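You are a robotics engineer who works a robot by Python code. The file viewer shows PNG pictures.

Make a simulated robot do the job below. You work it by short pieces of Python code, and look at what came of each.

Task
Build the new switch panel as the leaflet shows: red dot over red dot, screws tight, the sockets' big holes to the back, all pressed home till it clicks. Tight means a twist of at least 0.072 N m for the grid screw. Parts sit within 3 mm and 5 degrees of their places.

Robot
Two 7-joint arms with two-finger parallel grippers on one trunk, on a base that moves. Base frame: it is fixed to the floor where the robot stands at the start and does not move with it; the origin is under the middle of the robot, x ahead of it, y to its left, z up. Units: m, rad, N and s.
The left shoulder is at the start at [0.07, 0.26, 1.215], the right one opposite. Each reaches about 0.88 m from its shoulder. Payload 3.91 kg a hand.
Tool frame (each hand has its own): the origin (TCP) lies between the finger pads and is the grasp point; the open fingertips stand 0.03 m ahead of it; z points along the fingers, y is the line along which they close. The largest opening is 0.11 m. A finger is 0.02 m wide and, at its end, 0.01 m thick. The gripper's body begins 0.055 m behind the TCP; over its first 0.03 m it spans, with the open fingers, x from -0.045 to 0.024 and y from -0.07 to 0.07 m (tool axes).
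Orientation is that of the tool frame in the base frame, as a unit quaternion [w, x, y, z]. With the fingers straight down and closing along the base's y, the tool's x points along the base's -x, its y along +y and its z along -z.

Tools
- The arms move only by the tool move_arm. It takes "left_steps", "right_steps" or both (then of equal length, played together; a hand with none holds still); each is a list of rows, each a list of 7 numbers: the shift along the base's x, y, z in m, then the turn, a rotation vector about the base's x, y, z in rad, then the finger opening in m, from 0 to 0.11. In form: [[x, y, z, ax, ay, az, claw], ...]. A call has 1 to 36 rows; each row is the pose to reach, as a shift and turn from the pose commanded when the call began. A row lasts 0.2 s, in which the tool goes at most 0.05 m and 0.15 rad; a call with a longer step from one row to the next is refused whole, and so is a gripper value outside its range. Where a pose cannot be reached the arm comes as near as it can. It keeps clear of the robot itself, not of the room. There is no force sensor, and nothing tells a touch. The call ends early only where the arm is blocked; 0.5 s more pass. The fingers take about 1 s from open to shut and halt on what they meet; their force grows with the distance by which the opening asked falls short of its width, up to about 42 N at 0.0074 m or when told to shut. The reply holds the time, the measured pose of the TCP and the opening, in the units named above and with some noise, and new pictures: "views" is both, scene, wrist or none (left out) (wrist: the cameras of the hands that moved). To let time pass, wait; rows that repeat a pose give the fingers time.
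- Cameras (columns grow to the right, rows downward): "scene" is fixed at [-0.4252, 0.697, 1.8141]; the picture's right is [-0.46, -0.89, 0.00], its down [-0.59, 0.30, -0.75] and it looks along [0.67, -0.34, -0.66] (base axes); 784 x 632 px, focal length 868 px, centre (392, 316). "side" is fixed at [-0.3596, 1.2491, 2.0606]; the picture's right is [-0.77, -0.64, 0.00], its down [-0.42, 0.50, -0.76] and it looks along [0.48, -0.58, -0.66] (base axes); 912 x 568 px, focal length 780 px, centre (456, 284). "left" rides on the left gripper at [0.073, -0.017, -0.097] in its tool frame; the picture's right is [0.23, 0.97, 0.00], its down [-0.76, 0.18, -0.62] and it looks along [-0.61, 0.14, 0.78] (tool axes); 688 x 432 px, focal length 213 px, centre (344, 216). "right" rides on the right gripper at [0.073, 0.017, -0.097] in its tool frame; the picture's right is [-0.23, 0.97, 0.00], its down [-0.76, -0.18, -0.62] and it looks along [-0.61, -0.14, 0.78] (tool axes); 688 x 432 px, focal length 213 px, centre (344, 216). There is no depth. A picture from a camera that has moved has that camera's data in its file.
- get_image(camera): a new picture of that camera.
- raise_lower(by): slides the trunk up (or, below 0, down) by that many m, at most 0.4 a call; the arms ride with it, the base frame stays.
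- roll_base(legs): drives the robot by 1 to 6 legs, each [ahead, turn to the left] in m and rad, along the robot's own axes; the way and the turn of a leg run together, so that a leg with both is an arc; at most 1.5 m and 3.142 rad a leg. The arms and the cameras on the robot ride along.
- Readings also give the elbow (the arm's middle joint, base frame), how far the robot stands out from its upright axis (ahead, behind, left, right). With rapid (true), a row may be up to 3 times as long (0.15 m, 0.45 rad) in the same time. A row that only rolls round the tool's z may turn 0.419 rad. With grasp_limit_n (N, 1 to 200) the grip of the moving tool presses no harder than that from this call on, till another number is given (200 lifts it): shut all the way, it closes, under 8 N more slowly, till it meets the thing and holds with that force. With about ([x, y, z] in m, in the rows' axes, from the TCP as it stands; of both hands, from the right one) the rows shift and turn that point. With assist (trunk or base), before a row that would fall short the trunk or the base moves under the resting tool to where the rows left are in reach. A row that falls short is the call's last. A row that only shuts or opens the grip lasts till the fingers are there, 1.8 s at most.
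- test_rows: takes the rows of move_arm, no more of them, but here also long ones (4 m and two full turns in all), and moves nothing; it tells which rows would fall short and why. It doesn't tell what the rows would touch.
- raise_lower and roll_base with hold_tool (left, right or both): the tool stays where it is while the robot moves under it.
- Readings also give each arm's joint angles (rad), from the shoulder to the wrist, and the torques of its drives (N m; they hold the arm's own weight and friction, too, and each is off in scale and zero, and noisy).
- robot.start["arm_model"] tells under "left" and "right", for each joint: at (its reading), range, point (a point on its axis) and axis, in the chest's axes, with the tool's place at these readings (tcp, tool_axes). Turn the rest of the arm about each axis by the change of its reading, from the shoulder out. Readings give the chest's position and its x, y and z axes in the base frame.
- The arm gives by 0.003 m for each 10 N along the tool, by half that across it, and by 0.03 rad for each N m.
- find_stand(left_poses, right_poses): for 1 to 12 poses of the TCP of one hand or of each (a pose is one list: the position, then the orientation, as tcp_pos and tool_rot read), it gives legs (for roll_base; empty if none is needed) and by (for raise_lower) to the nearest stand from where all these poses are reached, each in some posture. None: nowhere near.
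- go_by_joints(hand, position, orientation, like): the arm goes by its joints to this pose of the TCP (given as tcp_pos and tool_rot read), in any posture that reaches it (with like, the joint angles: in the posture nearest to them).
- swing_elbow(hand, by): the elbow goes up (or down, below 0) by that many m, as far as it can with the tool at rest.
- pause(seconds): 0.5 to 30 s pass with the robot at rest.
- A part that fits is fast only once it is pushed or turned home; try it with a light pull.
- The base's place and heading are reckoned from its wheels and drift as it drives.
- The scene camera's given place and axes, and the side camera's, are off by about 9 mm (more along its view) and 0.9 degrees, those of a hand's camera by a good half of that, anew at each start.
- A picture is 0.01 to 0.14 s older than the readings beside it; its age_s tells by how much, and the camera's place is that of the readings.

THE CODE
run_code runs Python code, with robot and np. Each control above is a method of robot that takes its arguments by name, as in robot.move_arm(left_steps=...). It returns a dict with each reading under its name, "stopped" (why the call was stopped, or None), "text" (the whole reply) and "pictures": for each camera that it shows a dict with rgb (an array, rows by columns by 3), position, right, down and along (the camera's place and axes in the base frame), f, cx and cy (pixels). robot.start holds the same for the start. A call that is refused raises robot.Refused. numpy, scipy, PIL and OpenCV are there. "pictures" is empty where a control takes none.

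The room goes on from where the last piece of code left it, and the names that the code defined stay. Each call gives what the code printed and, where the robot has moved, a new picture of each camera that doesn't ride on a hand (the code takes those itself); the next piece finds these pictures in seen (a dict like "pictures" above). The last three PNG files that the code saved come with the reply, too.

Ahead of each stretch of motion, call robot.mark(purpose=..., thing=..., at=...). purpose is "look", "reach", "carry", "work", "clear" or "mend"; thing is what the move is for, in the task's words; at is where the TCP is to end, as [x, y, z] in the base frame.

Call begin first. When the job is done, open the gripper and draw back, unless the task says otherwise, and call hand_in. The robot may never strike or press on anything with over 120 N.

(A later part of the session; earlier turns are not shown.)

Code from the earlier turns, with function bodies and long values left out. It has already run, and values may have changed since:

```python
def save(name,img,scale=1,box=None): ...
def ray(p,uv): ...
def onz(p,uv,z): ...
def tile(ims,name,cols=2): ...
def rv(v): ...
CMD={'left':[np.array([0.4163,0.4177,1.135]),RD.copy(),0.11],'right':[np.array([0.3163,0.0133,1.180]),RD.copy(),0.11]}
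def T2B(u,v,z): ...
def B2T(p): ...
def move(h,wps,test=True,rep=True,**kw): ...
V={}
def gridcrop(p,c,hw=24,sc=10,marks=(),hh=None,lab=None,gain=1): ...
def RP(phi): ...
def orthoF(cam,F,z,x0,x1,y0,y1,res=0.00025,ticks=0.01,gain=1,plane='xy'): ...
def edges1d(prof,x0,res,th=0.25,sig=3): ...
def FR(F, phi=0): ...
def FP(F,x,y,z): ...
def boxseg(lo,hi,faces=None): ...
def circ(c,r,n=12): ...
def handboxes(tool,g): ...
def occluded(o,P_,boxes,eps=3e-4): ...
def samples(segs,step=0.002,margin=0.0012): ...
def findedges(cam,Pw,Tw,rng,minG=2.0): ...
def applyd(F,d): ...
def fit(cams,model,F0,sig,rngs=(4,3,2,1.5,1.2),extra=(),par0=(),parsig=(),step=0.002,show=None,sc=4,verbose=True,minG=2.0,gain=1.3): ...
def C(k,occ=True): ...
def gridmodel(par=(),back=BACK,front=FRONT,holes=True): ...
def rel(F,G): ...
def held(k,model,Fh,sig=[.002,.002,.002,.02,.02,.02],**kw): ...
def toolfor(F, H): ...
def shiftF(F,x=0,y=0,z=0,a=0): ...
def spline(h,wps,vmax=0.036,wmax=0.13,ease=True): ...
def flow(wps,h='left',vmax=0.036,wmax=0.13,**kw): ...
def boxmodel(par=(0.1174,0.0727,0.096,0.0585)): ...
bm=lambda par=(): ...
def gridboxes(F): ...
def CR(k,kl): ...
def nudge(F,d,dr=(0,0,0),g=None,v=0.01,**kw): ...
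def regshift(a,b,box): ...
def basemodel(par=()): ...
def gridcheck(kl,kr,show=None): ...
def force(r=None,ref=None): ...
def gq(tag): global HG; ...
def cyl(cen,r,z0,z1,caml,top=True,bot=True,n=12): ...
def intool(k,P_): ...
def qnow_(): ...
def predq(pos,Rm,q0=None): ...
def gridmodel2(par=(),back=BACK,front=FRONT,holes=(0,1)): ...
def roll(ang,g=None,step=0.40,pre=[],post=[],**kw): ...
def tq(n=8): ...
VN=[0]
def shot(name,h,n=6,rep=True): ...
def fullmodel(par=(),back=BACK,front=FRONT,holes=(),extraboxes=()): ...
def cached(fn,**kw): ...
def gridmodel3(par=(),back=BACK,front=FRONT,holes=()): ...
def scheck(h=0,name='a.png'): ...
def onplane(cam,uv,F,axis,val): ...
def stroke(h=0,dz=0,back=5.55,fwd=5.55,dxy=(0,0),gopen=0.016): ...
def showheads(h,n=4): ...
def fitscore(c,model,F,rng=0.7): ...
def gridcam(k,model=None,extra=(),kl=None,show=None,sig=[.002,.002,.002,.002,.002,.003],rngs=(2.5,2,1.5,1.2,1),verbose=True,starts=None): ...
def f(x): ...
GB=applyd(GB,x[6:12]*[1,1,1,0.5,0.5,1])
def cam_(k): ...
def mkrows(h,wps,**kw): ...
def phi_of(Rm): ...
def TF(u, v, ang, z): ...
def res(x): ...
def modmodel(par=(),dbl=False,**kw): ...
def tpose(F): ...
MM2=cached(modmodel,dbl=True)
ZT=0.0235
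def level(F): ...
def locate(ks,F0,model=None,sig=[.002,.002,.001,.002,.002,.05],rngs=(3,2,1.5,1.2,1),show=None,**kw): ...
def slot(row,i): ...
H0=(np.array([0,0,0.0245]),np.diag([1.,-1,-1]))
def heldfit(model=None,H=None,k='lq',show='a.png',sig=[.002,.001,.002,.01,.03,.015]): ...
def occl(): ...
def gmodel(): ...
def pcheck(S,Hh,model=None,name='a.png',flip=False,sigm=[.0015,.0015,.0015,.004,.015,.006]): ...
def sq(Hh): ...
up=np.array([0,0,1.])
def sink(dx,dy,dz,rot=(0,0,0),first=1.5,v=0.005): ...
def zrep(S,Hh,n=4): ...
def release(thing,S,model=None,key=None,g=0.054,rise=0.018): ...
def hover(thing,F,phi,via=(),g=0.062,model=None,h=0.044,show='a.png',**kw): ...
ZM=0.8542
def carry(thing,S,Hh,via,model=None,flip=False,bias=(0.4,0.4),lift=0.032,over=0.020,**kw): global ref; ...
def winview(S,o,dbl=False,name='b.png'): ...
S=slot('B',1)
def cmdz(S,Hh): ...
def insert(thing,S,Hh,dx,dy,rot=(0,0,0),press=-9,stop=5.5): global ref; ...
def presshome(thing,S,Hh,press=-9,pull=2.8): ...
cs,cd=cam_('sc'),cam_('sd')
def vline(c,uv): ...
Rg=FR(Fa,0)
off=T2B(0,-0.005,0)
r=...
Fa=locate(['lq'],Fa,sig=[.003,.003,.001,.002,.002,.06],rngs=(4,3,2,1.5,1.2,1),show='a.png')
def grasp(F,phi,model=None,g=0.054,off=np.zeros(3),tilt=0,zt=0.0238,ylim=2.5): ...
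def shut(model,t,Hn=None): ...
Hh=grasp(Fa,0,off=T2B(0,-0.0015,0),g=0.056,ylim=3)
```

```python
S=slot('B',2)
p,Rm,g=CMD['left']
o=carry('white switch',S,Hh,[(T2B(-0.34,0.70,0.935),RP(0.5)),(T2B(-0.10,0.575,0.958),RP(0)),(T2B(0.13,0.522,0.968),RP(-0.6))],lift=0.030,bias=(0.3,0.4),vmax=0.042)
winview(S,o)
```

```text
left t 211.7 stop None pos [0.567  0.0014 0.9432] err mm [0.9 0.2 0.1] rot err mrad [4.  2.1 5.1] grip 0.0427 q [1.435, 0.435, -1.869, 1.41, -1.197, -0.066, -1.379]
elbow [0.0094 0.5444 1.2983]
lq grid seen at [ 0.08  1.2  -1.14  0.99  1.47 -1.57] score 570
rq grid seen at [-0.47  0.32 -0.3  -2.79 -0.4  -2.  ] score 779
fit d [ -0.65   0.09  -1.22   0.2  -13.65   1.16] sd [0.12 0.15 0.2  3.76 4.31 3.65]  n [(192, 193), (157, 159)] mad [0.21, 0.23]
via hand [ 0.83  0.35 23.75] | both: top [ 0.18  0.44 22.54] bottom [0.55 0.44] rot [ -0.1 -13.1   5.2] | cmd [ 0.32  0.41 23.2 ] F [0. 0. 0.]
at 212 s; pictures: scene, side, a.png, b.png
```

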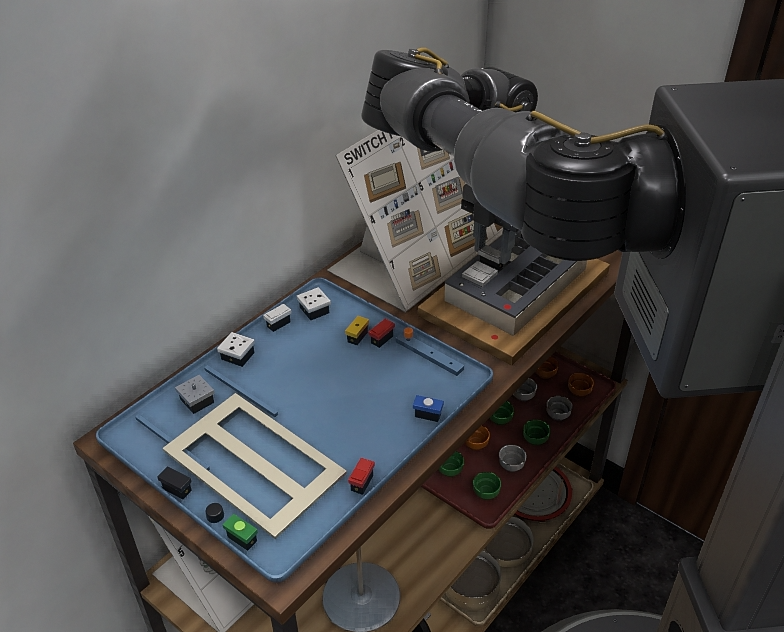

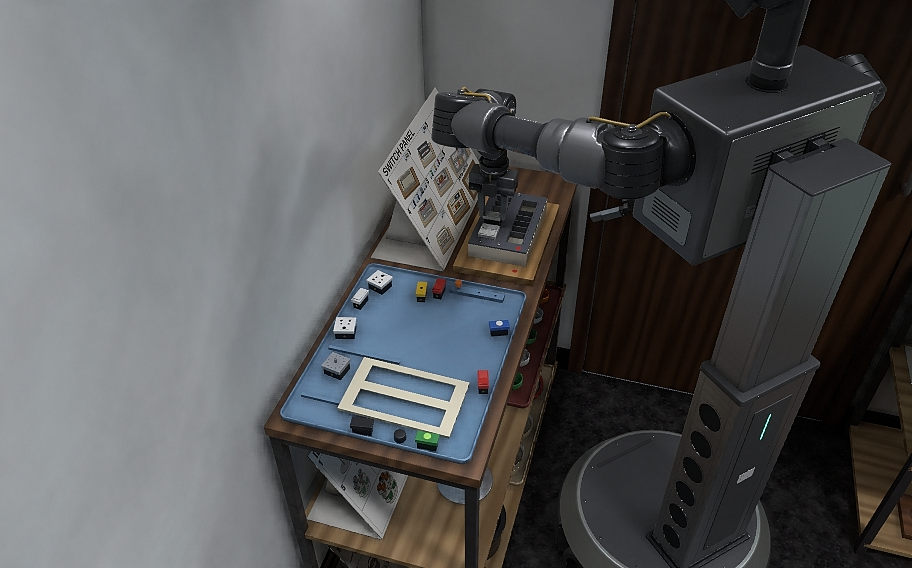

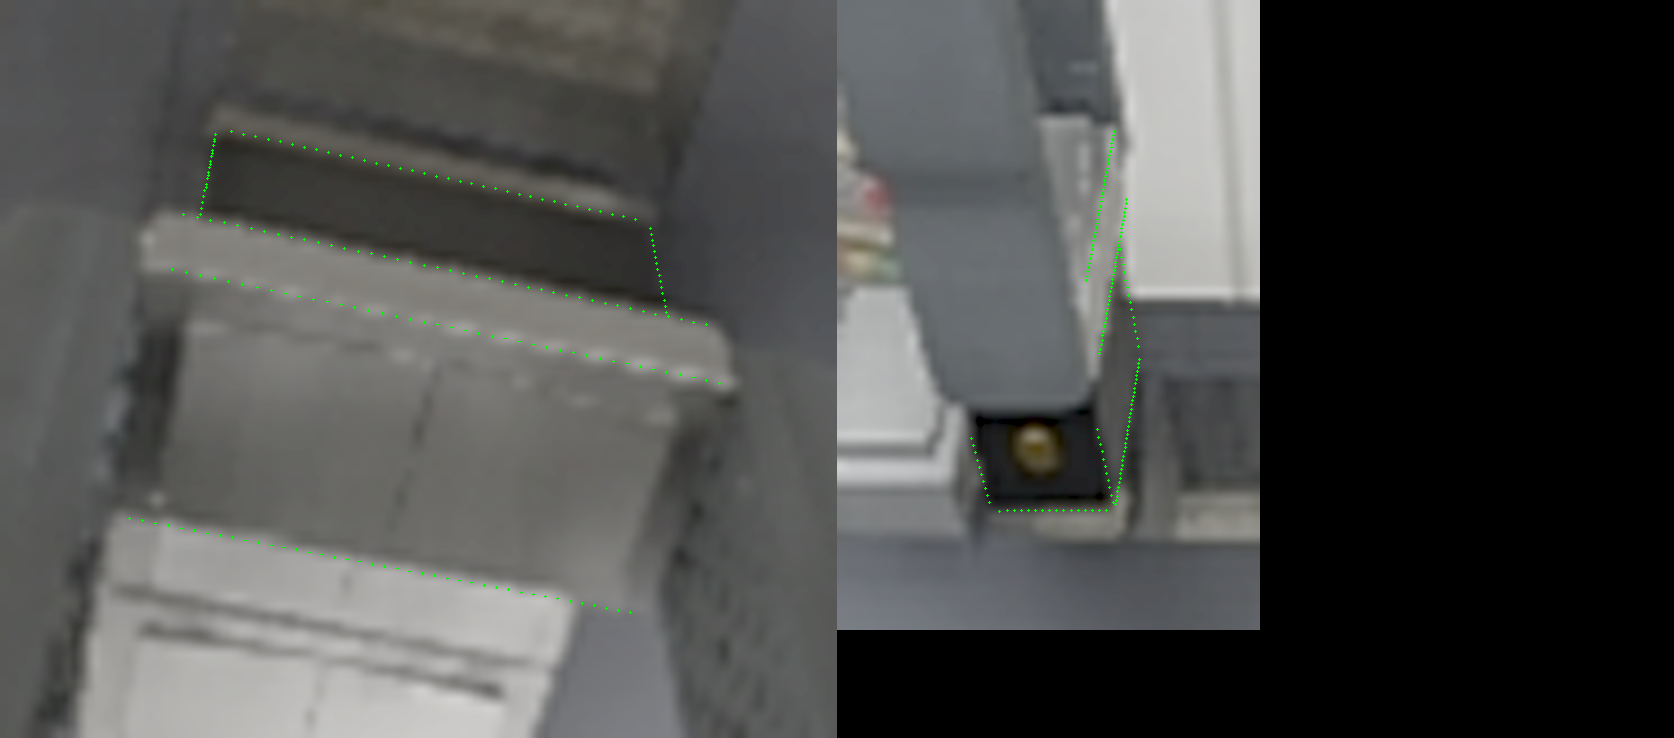

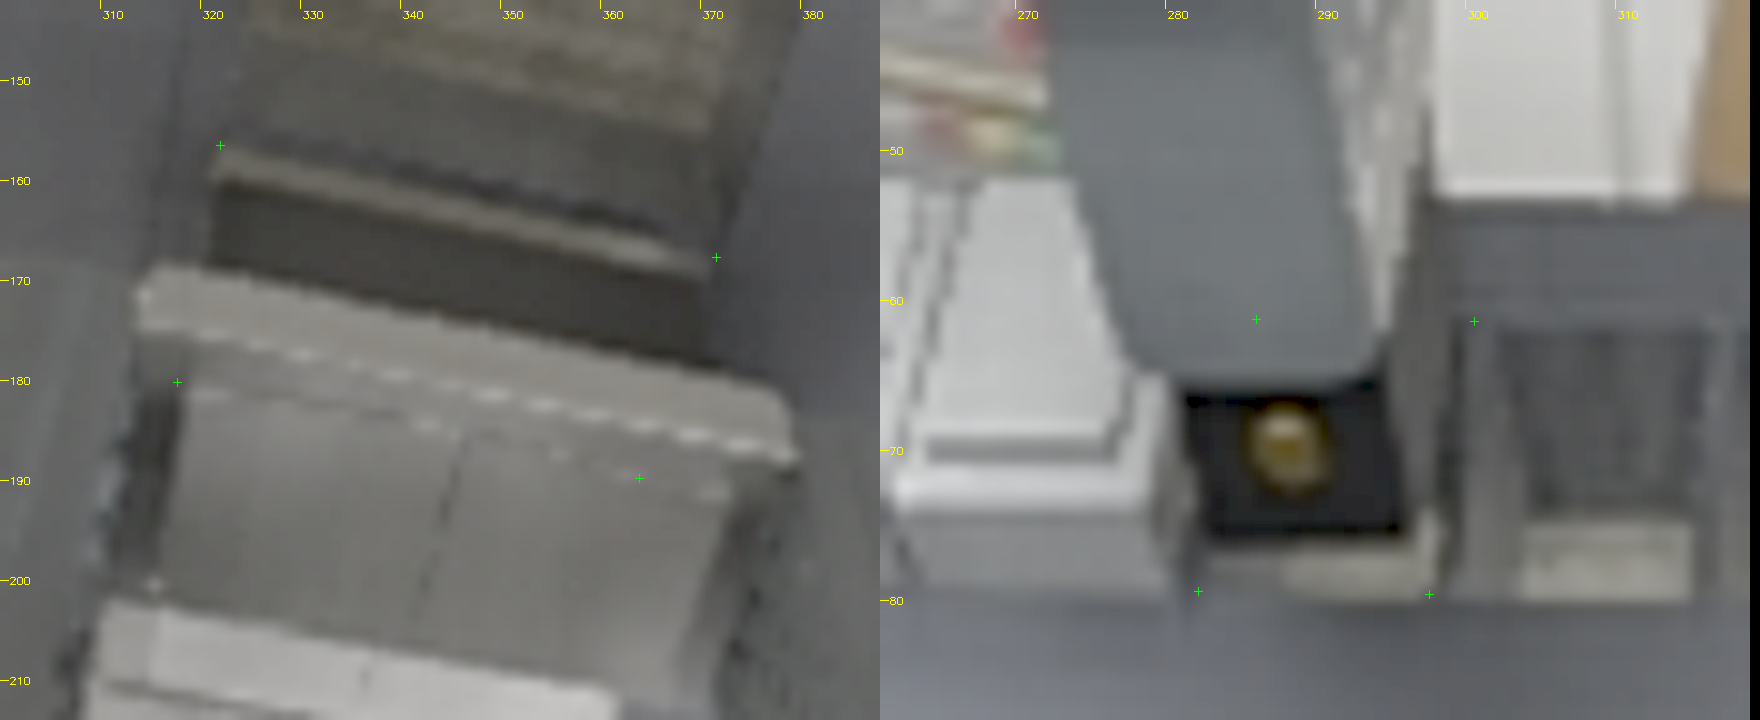

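```python
insert('white switch',S,Hh,0.0,-0.2,rot=(0,0,-2))
```

```text
left t 212.8 stop None pos [0.566  0.0002 0.9279] err mm [ 0.1 -0.9  2.5] rot err mrad [ 1.2  1.5 -2.9] grip 0.0427 q [1.407, 0.424, -1.88, 1.375, -1.169, -0.075, -1.408]
  top read [0.91 0.43 7.74] cmd [0.32 0.21 5.5 ] F [-0.7  1.1  5.4] w 0.0427
  top read [0.93 0.56 1.42] cmd [ 0.32  0.21 -9.  ] F [-0.9  1.5 15.5] w 0.0427
Traceback (most recent call last):
  File "code126", line 1, in <module>
    insert('white switch',S,Hh,0.0,-0.2,rot=(0,0,-2))
    ~~~~~~^^^^^^^^^^^^^^^^^^^^^^^^^^^^^^^^^^^^^^^^^^^
  File "code120", line 8, in insert
    presshome(thing,S,Hh,press)
    ~~~~~~~~~^^^^^^^^^^^^^^^^^^
  File "code120", line 12, in presshome
    if z[0]>1.2: raise Exception('not home')
                 ^^^^^^^^^^^^^^^^^^^^^^^^^^^
Exception: not home
at 214 s; pictures: scene, side
```

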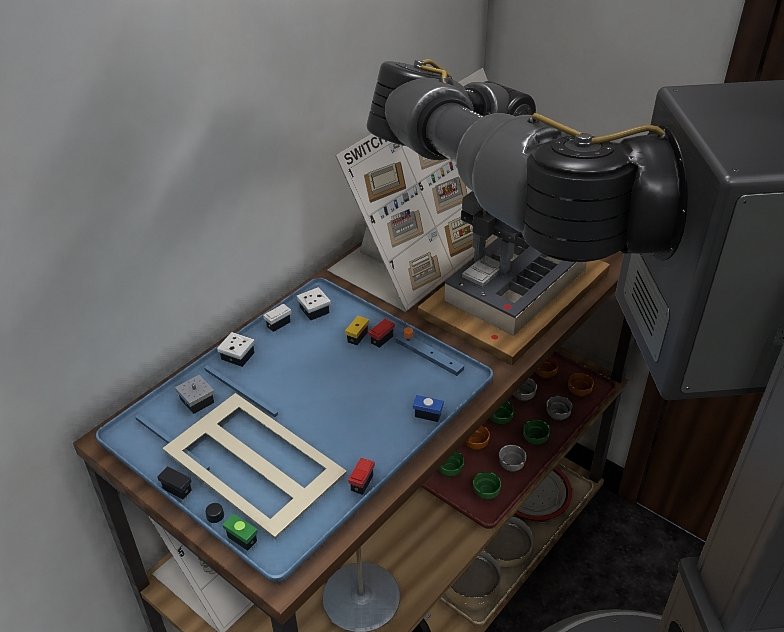

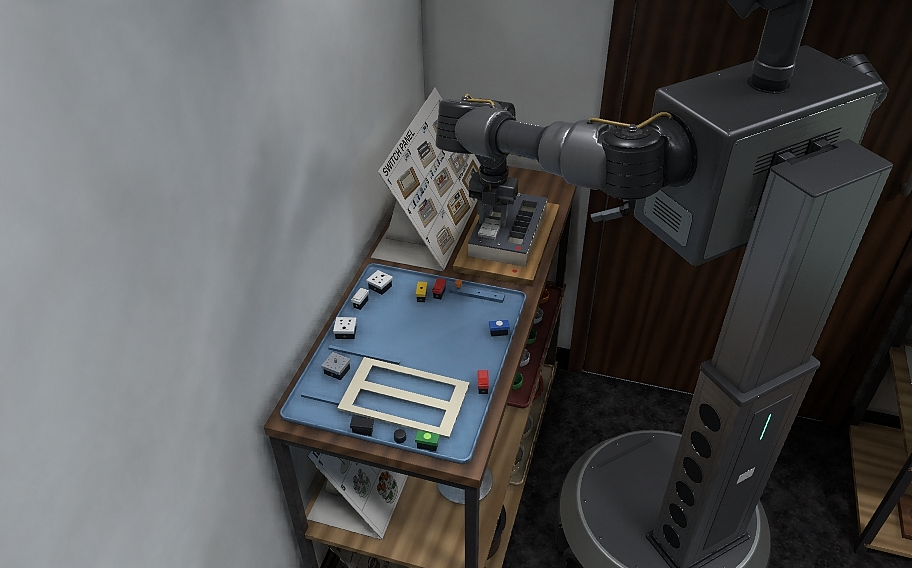

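```python
shot('rq','right',8)
tile([gridcrop(V['lq'],(344,190),44,10,hh=36,gain=1.8,lab='now'),gridcrop(V['lq37'],(344,188),44,10,hh=36,gain=1.8,lab='second'),gridcrop(V['rq'],(283,68),29,15,hh=24,gain=1.8)],'a.png',2)
```

```text
at 214 s; pictures: a.png
```

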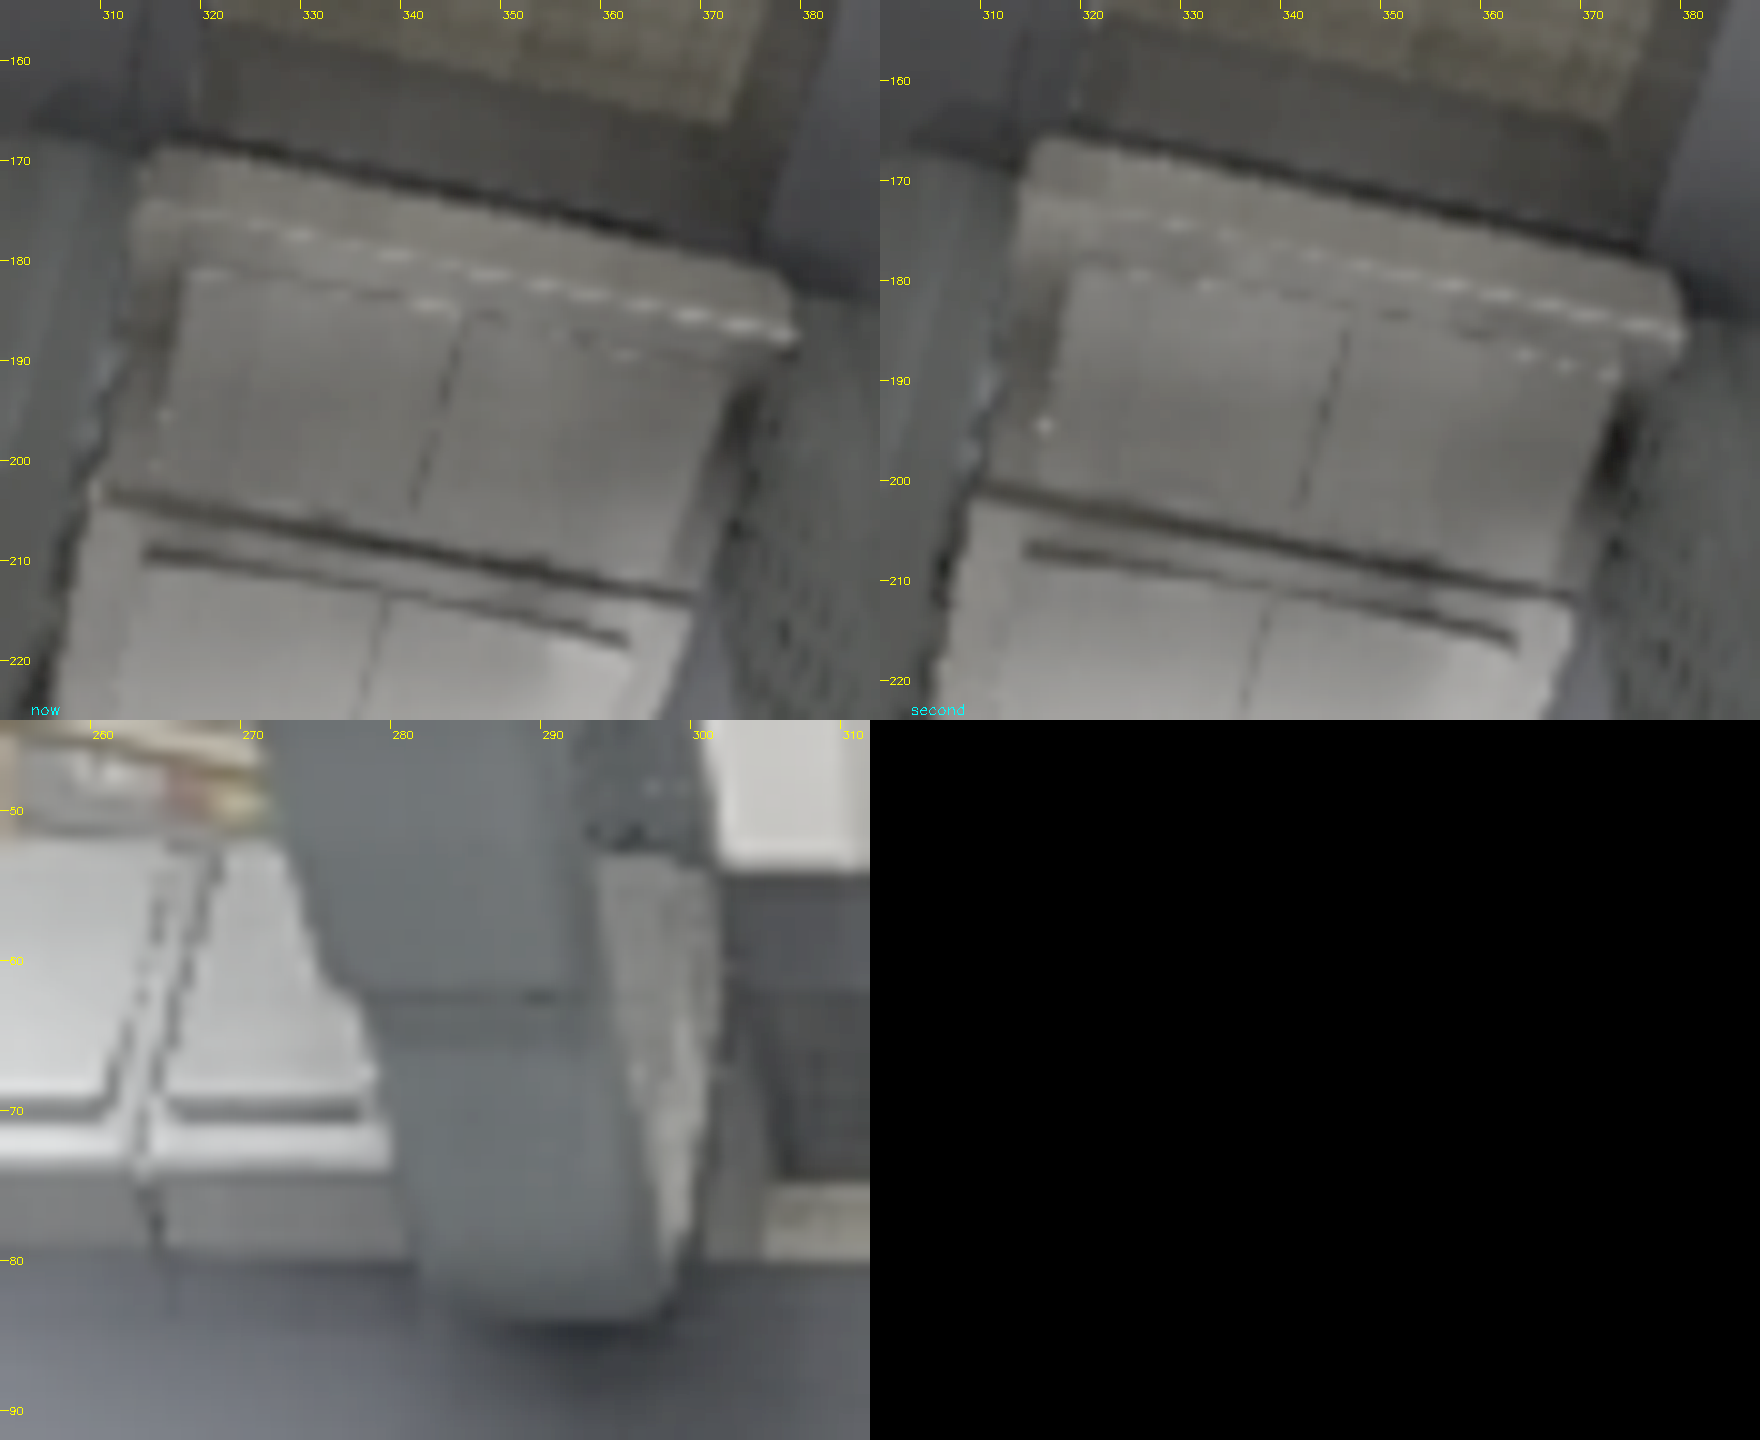

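```python
def pulltest(S,Hh,z0,pull=2.7):
    k1='lq%d'%VN[0]; nudge(GB,(0,0,z0+pull-cmdz(S,Hh)),v=0.007,rep=False); z2=zrep(S,Hh,6)
    tile([gridcrop(V[k1],(344,187),44,10,hh=36,gain=1.8,lab='pressed'),gridcrop(V['lq'],(344,187),44,10,hh=36,gain=1.8,lab='pulled')],'a.png',2)
def presshome(thing,S,Hh,press=-9):
    robot.mark(purpose='work',thing=thing,at=[float(x) for x in toolfor((S[0],CMD['left'][1]@Hh[1]),Hh)[0]])
    nudge(GB,(0,0,press-cmdz(S,Hh)),v=0.005,rep=False); z=zrep(S,Hh,8)
    if z[0]>1.8: raise Exception('not home')
    pulltest(S,Hh,0.7*z[0])
pulltest(S,Hh,1.1)
```

```text
top read [0.48 0.75 1.17] cmd [0.32 0.21 3.8 ] F [ 0.  -1.  -9.4] w 0.0427
at 214 s; pictures: scene, side, a.png
```

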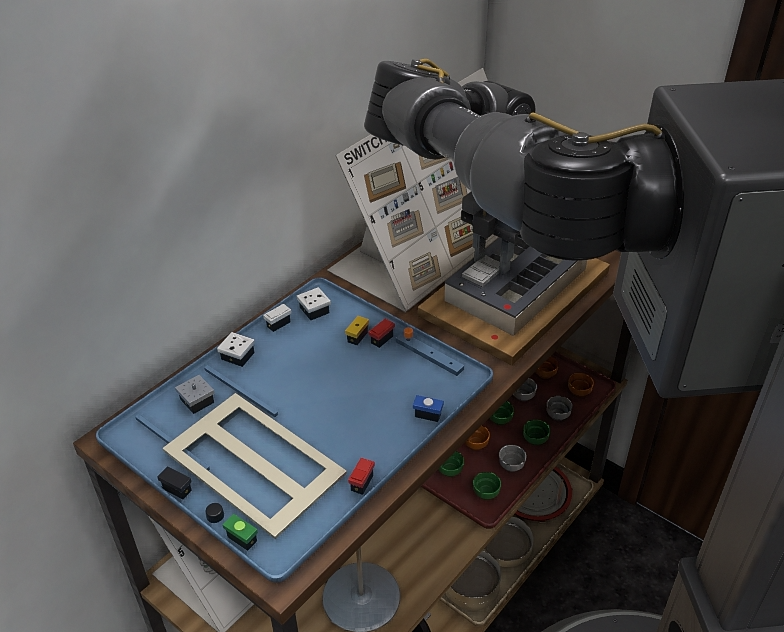

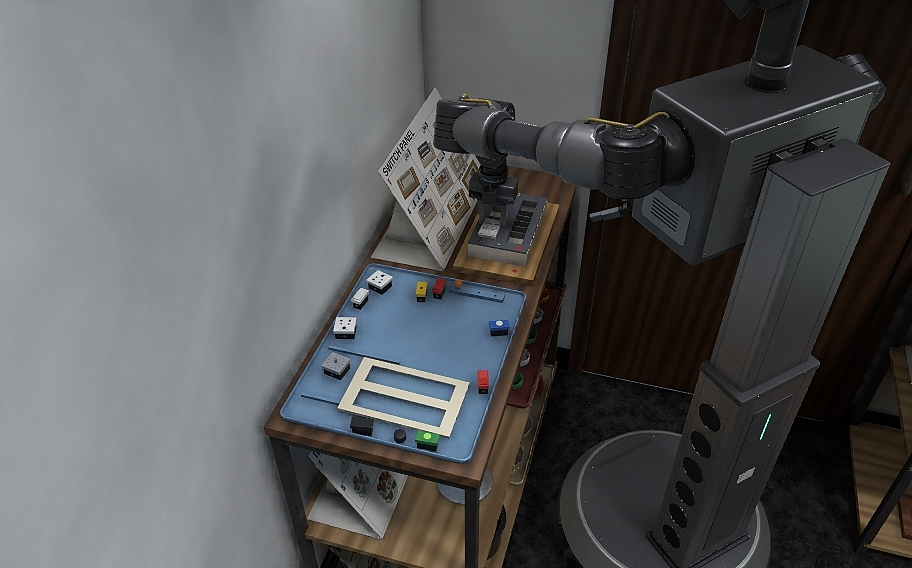

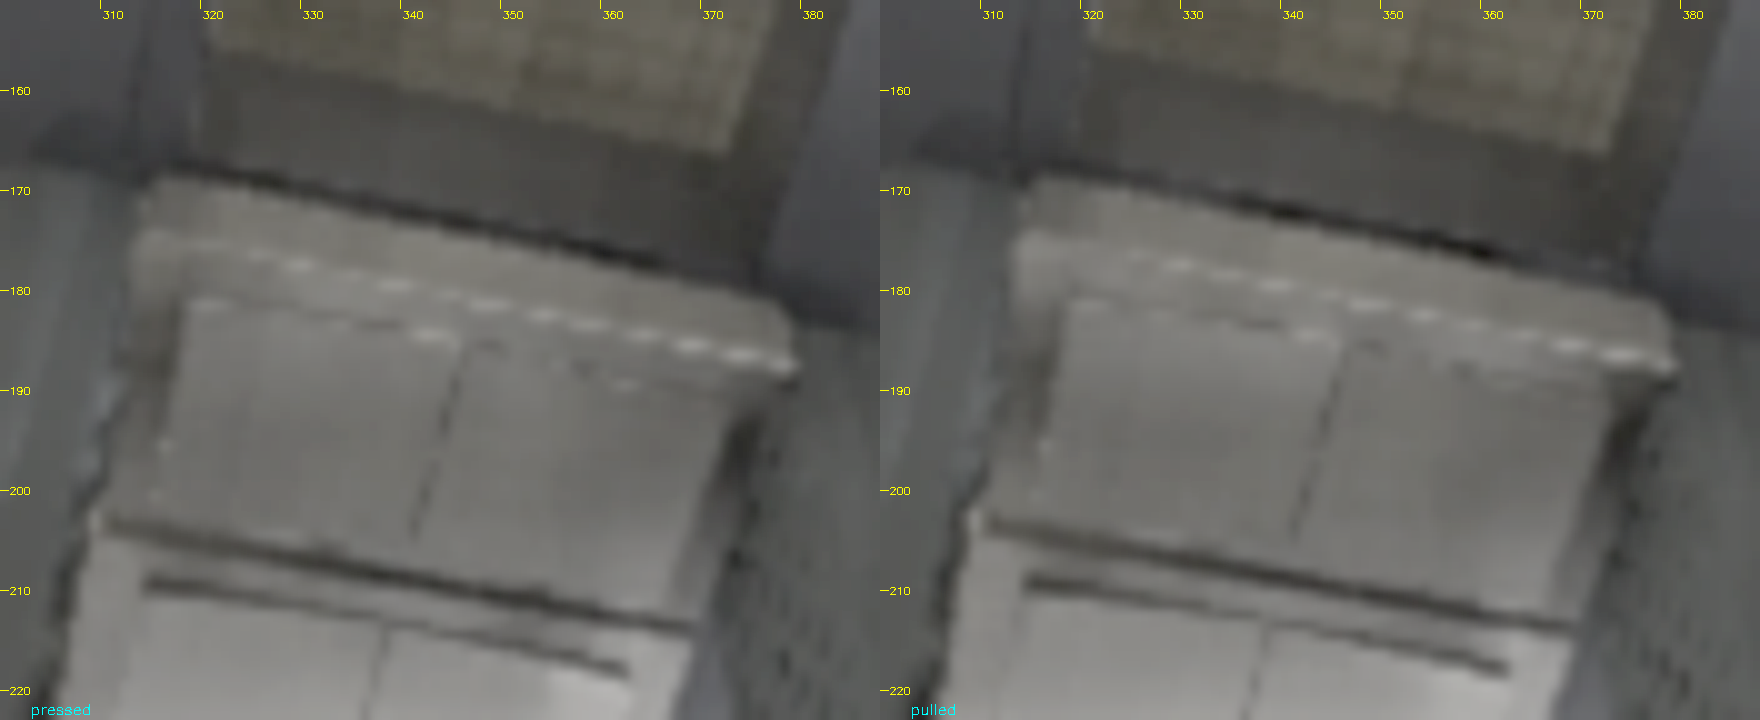

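```python
HB=np.array([[x,y,z] for x in(-.045,.024) for y in(-.07,.07) for z in(-.055,-.09)]+[[x,y,z] for x in(-.047,.04) for y in(-.05,.05) for z in(-.13,-.16)]+[[.05*np.cos(a),.05*np.sin(a),z] for a in np.arange(8)*np.pi/4 for z in(-.2,-.28)]+[[x,y,z] for x in(.06,.1) for y in(-.045,.012) for z in(-.085,-.125)])
def clear(wps,vmax=0.036,wmax=0.13):
    D=spline('left',wps,vmax,wmax); w=1;lf=1
    for p_,R_,g_ in D:
        Q=np.array([B2T(p_+R_@h) for h in HB]); w=min(w,0.824-Q[:,1].max())
        vl=0.60+(Q[:,2]-0.823)*0.62; d=np.hypot(np.maximum(0.088-Q[:,0],0),np.hypot(np.maximum((vl-Q[:,1])*0.85,0),np.maximum(Q[:,2]-1.085,0))); lf=min(lf,d.min())
    print('rows',len(D),'wall mm',round(w*1e3,1),'leaflet mm',round(lf*1e3,1)); return w,lf
def hover(thing,F,phi,via=(),g=0.06,model=None,h=0.044,tilt=0,show='a.png',vmax=0.04,wmax=0.13,**kw):
    Rg=FR(F,phi)@rv([0,np.radians(tilt),0]); pg=F[0]-Rg[:,2]*ZT
    wps=list(via)+[(pg+(h-ZT+0.018)*up,Rg,g),(pg+(h-ZT)*up,Rg,g,0.012)]
    w,lf=clear(wps,vmax,wmax); assert w>0.007 and lf>0.012
    robot.mark(purpose='reach',thing=thing,at=[float(x) for x in pg])
    r=flow(wps,vmax=vmax,wmax=wmax,**kw)
    shot('lq','left',8); F1=locate(['lq'],F,model,sig=[.003,.003,.001,.002,.002,.06],rngs=(4,3,2,1.5,1.2,1),show=show); save('b.png',V['lq'],1.5)
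    print('elbow',B2T(r['left_elbow'])); return F1
def RT(phi,tilt): return RP(phi)@rv([0,np.radians(tilt),0])
release('white switch',S,key=('B',2))
Fb=TF(-0.070,0.761,-7,ZM)
Fb=hover('white switch',Fb,0,via=[(T2B(0.14,0.525,0.953),RP(65),0.057),(T2B(0.0,0.585,0.948),RP(150),0.058),(T2B(-0.058,0.695,0.932),RT(228,-4),0.06)],tilt=-6,wmax=0.145)
```

```text
rows 34 wall mm 15.3 leaflet mm 66.9
left t 223.0 stop None pos [0.668  0.3675 0.8974] err mm [ 0.4  0.6 -0.7] rot err mrad [ 5.1  0.3 -2.2] grip 0.0591 q [1.124, 0.988, -1.511, 0.986, -1.093, -0.096, 2.217]
lq tool-cmd mm [ 0.06  0.48 -0.28] mrad [ 3.9  1.8 -2.6] meas-cam [ 0.65  0.16 -0.79]
fit d [  2.09  -0.95   0.49   0.2    0.6  -23.04] sd [0.19 0.08 0.32 1.92 1.85 4.32]  n [(263, 263)] mad [0.13]
pose ([-0.0712, 0.759, 0.8547], -8.32)
elbow [-0.2087  0.5643  1.2525]
at 223 s; pictures: scene, side, a.png, b.png
```

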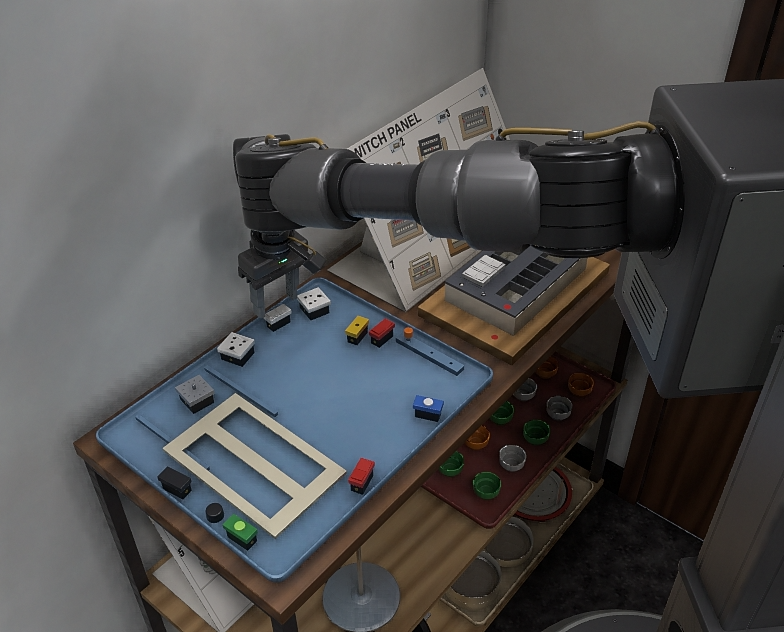

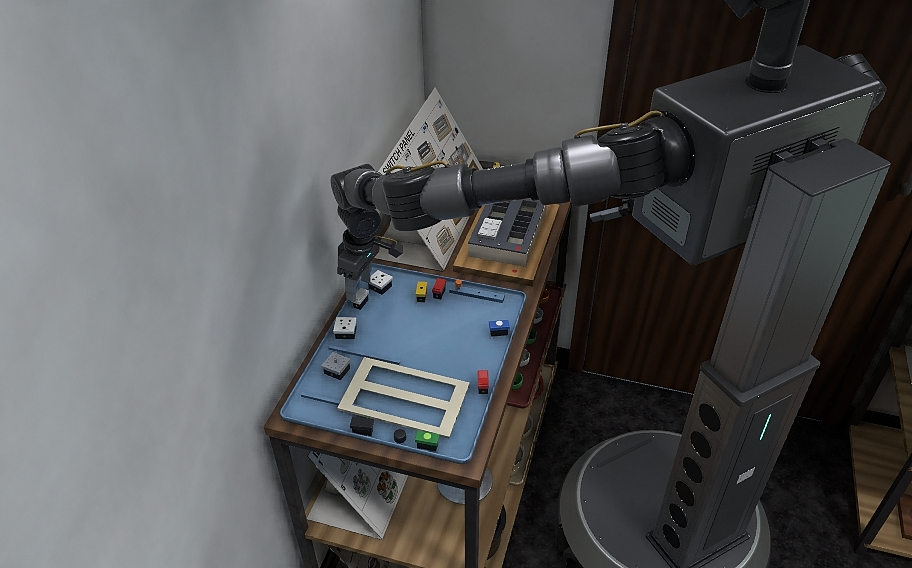

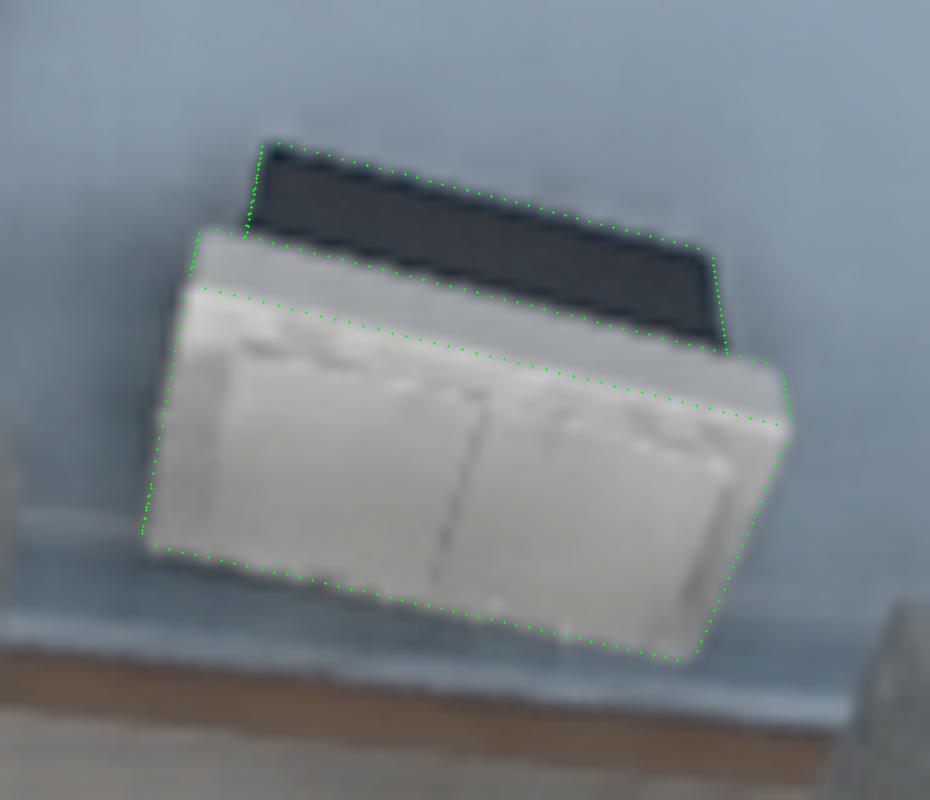

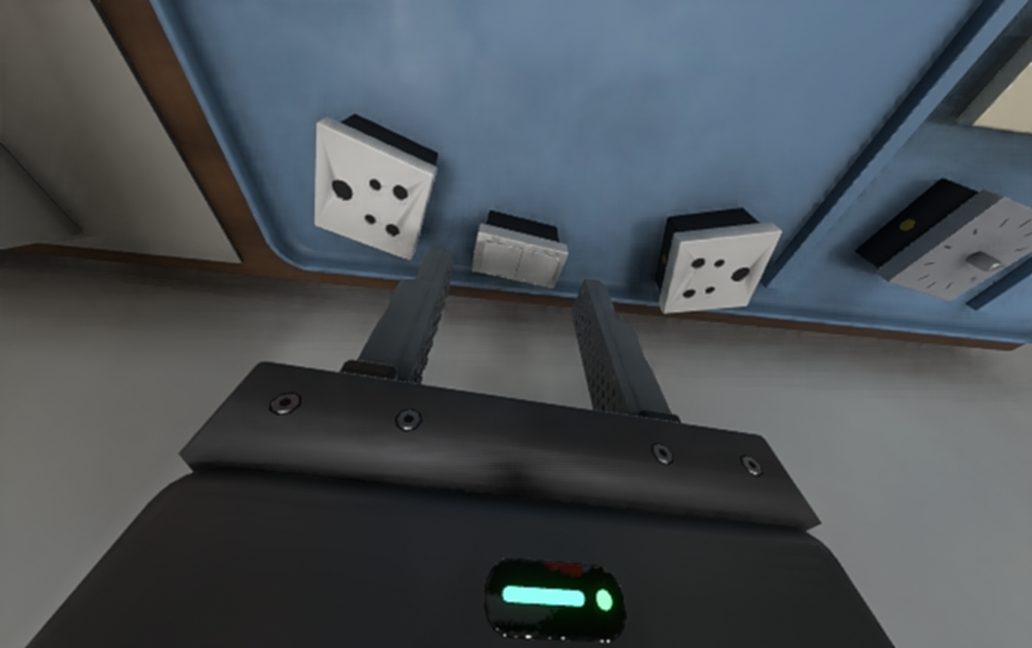

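```python
KB='lq%d'%VN[0]
Hh=grasp(Fb,0,g=0.053,tilt=-6,zt=0.0246)
FsB=locate([KB],TF(-0.004,0.736,-18,ZM),MM2,sig=[.003,.003,.001,.002,.002,.06],rngs=(5,4,3,2,1.5,1.2,1))
FsA=locate([KB],TF(-0.176,0.758,193,ZM),MM2,sig=[.003,.003,.001,.002,.002,.06],rngs=(5,4,3,2,1.5,1.2,1))
Freg=locate([KB],TF(-0.281,0.731,-9,ZM),MM2,sig=[.003,.003,.001,.002,.002,.06],rngs=(6,5,4,3,2,1.5,1.2,1))
c=C(KB)
tile([orthoF(c,F_,0,-.03,.03,-.03,.03,0.00012,gain=1.4) for F_ in (FsB,FsA,Freg)]+[gridcrop(V[KB],(635,160),50,5,gain=1.4)],'b.png',2)
```

```text
left t 224.1 stop None pos [0.6657 0.3667 0.8778] err mm [ 0.5 -0.6 -0.8] rot err mrad [3.9 0.3 4.3] grip 0.053 q [1.089, 0.963, -1.517, 0.944, -1.049, -0.084, 2.183]
fit d [ 0.33 -0.31 -0.47  0.22 -0.35 -4.04] sd [0.19 0.07 0.28 1.92 1.88 4.35]  n [(259, 264)] mad [0.12]
pose ([-0.0716, 0.7588, 0.8542], -8.55)
in tool [ 0.57  1.53 24.04]
left t 225.0 stop None pos [0.6654 0.3671 0.8777] err mm [ 0.2 -0.2 -0.9] rot err mrad [5.9 0.6 4.4] grip 0.0426 q [1.089, 0.962, -1.515, 0.941, -1.051, -0.084, 2.182]
fit d [ -1.34   0.17  -0.32   1.88 -21.38   3.81] sd [0.31 0.19 0.42 8.23 4.9  7.02]  n [(194, 195)] mad [0.18]
held at [-0.72 -0.17 24.5 ] rot [ 1.5 21.4 -4. ]
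fit d [  0.37  -0.91   0.8   -0.02  -0.11 -17.32] sd [0.1  0.08 0.21 1.88 1.64 2.47]  n [(309, 345)] mad [0.14]
pose ([-0.005, 0.7359, 0.855], -18.99)
fit d [-3.62 -0.64  0.89  0.18 -0.78 21.24] sd [0.22 0.18 0.33 1.95 1.74 3.84]  n [(278, 394)] mad [0.15]
pose ([-0.1746, 0.7546, 0.8551], -165.78)
fit d [  0.75  -0.98   0.39  -0.51  -1.27 -18.2 ] sd [0.07 0.36 0.24 1.57 1.77 3.91]  n [(273, 340)] mad [0.1]
pose ([-0.2821, 0.7304, 0.8546], -10.04)
at 225 s; pictures: scene, side, a.png, b.png
```

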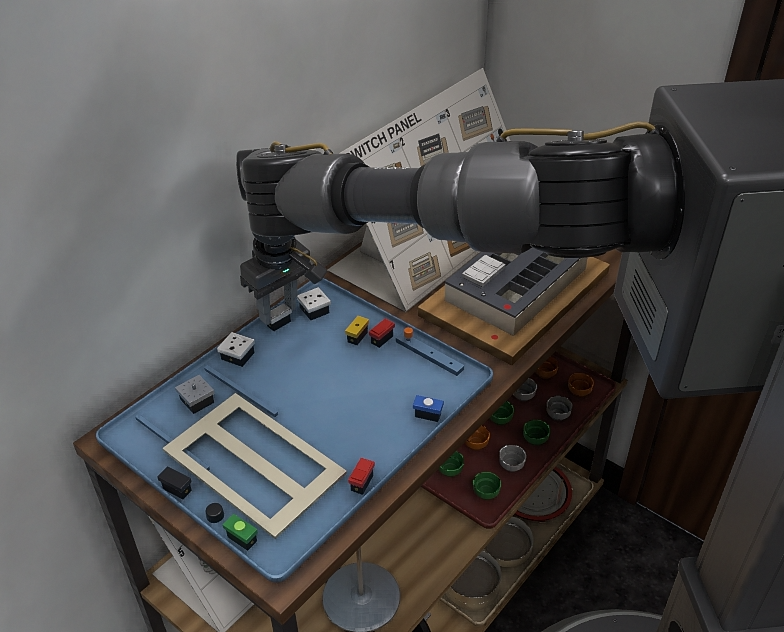

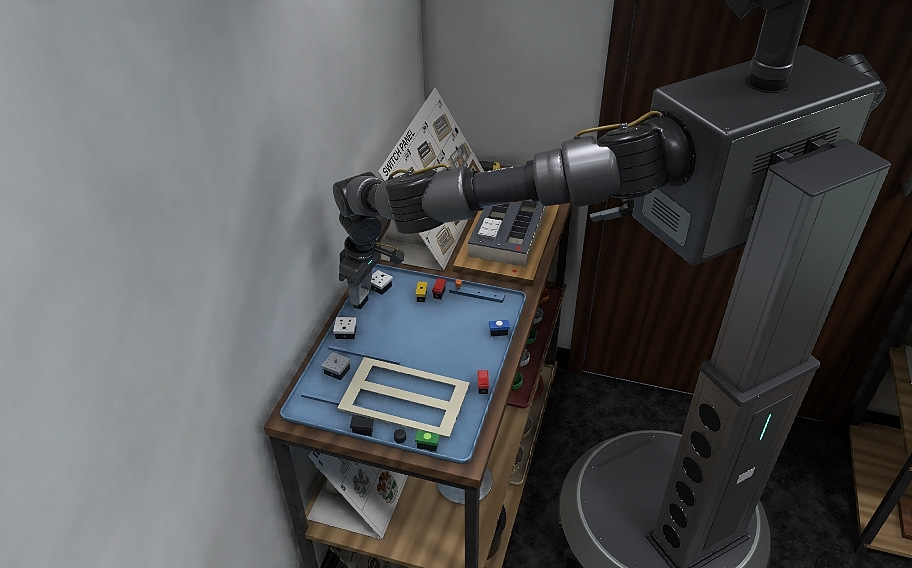

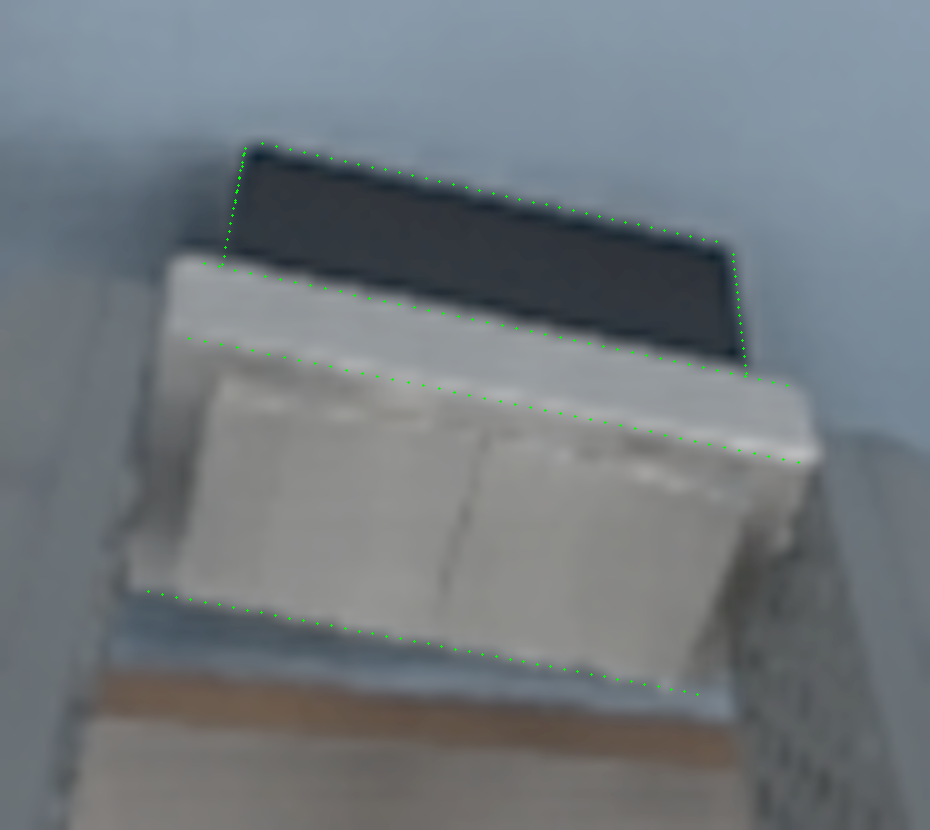

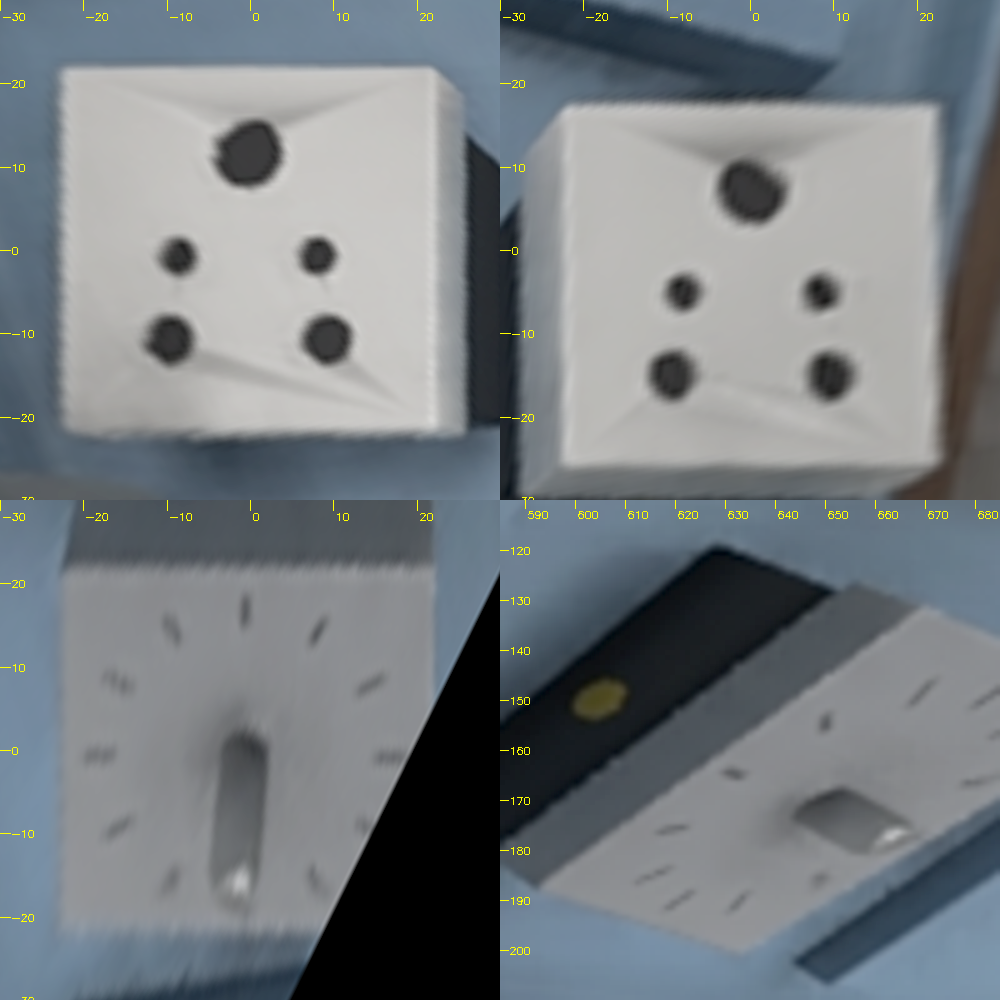

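```python
k0,k1='lq%d'%(VN[0]-1),'lq%d'%VN[0]
Hn=rv([0,np.radians(6),0])@H0[1]
H2=heldfit(H=(np.array([0.00057,0,0.02404]),Hn),sig=[.002,.001,.001,.005,.003,.008],show='b.png')
tile([gridcrop(V[k],(344,187),44,10,hh=36,gain=1.8) for k in(k0,k1)],'a.png',2)
```

```text
fit d [-0.67  0.21  0.14  1.41 -0.56  3.15] sd [0.24 0.14 0.35 4.5  2.65 4.65]  n [(203, 203)] mad [0.12]
held at [-0.11 -0.21 23.97] rot [ 1.1  0.6 -3.3]
at 225 s; pictures: b.png, a.png
```

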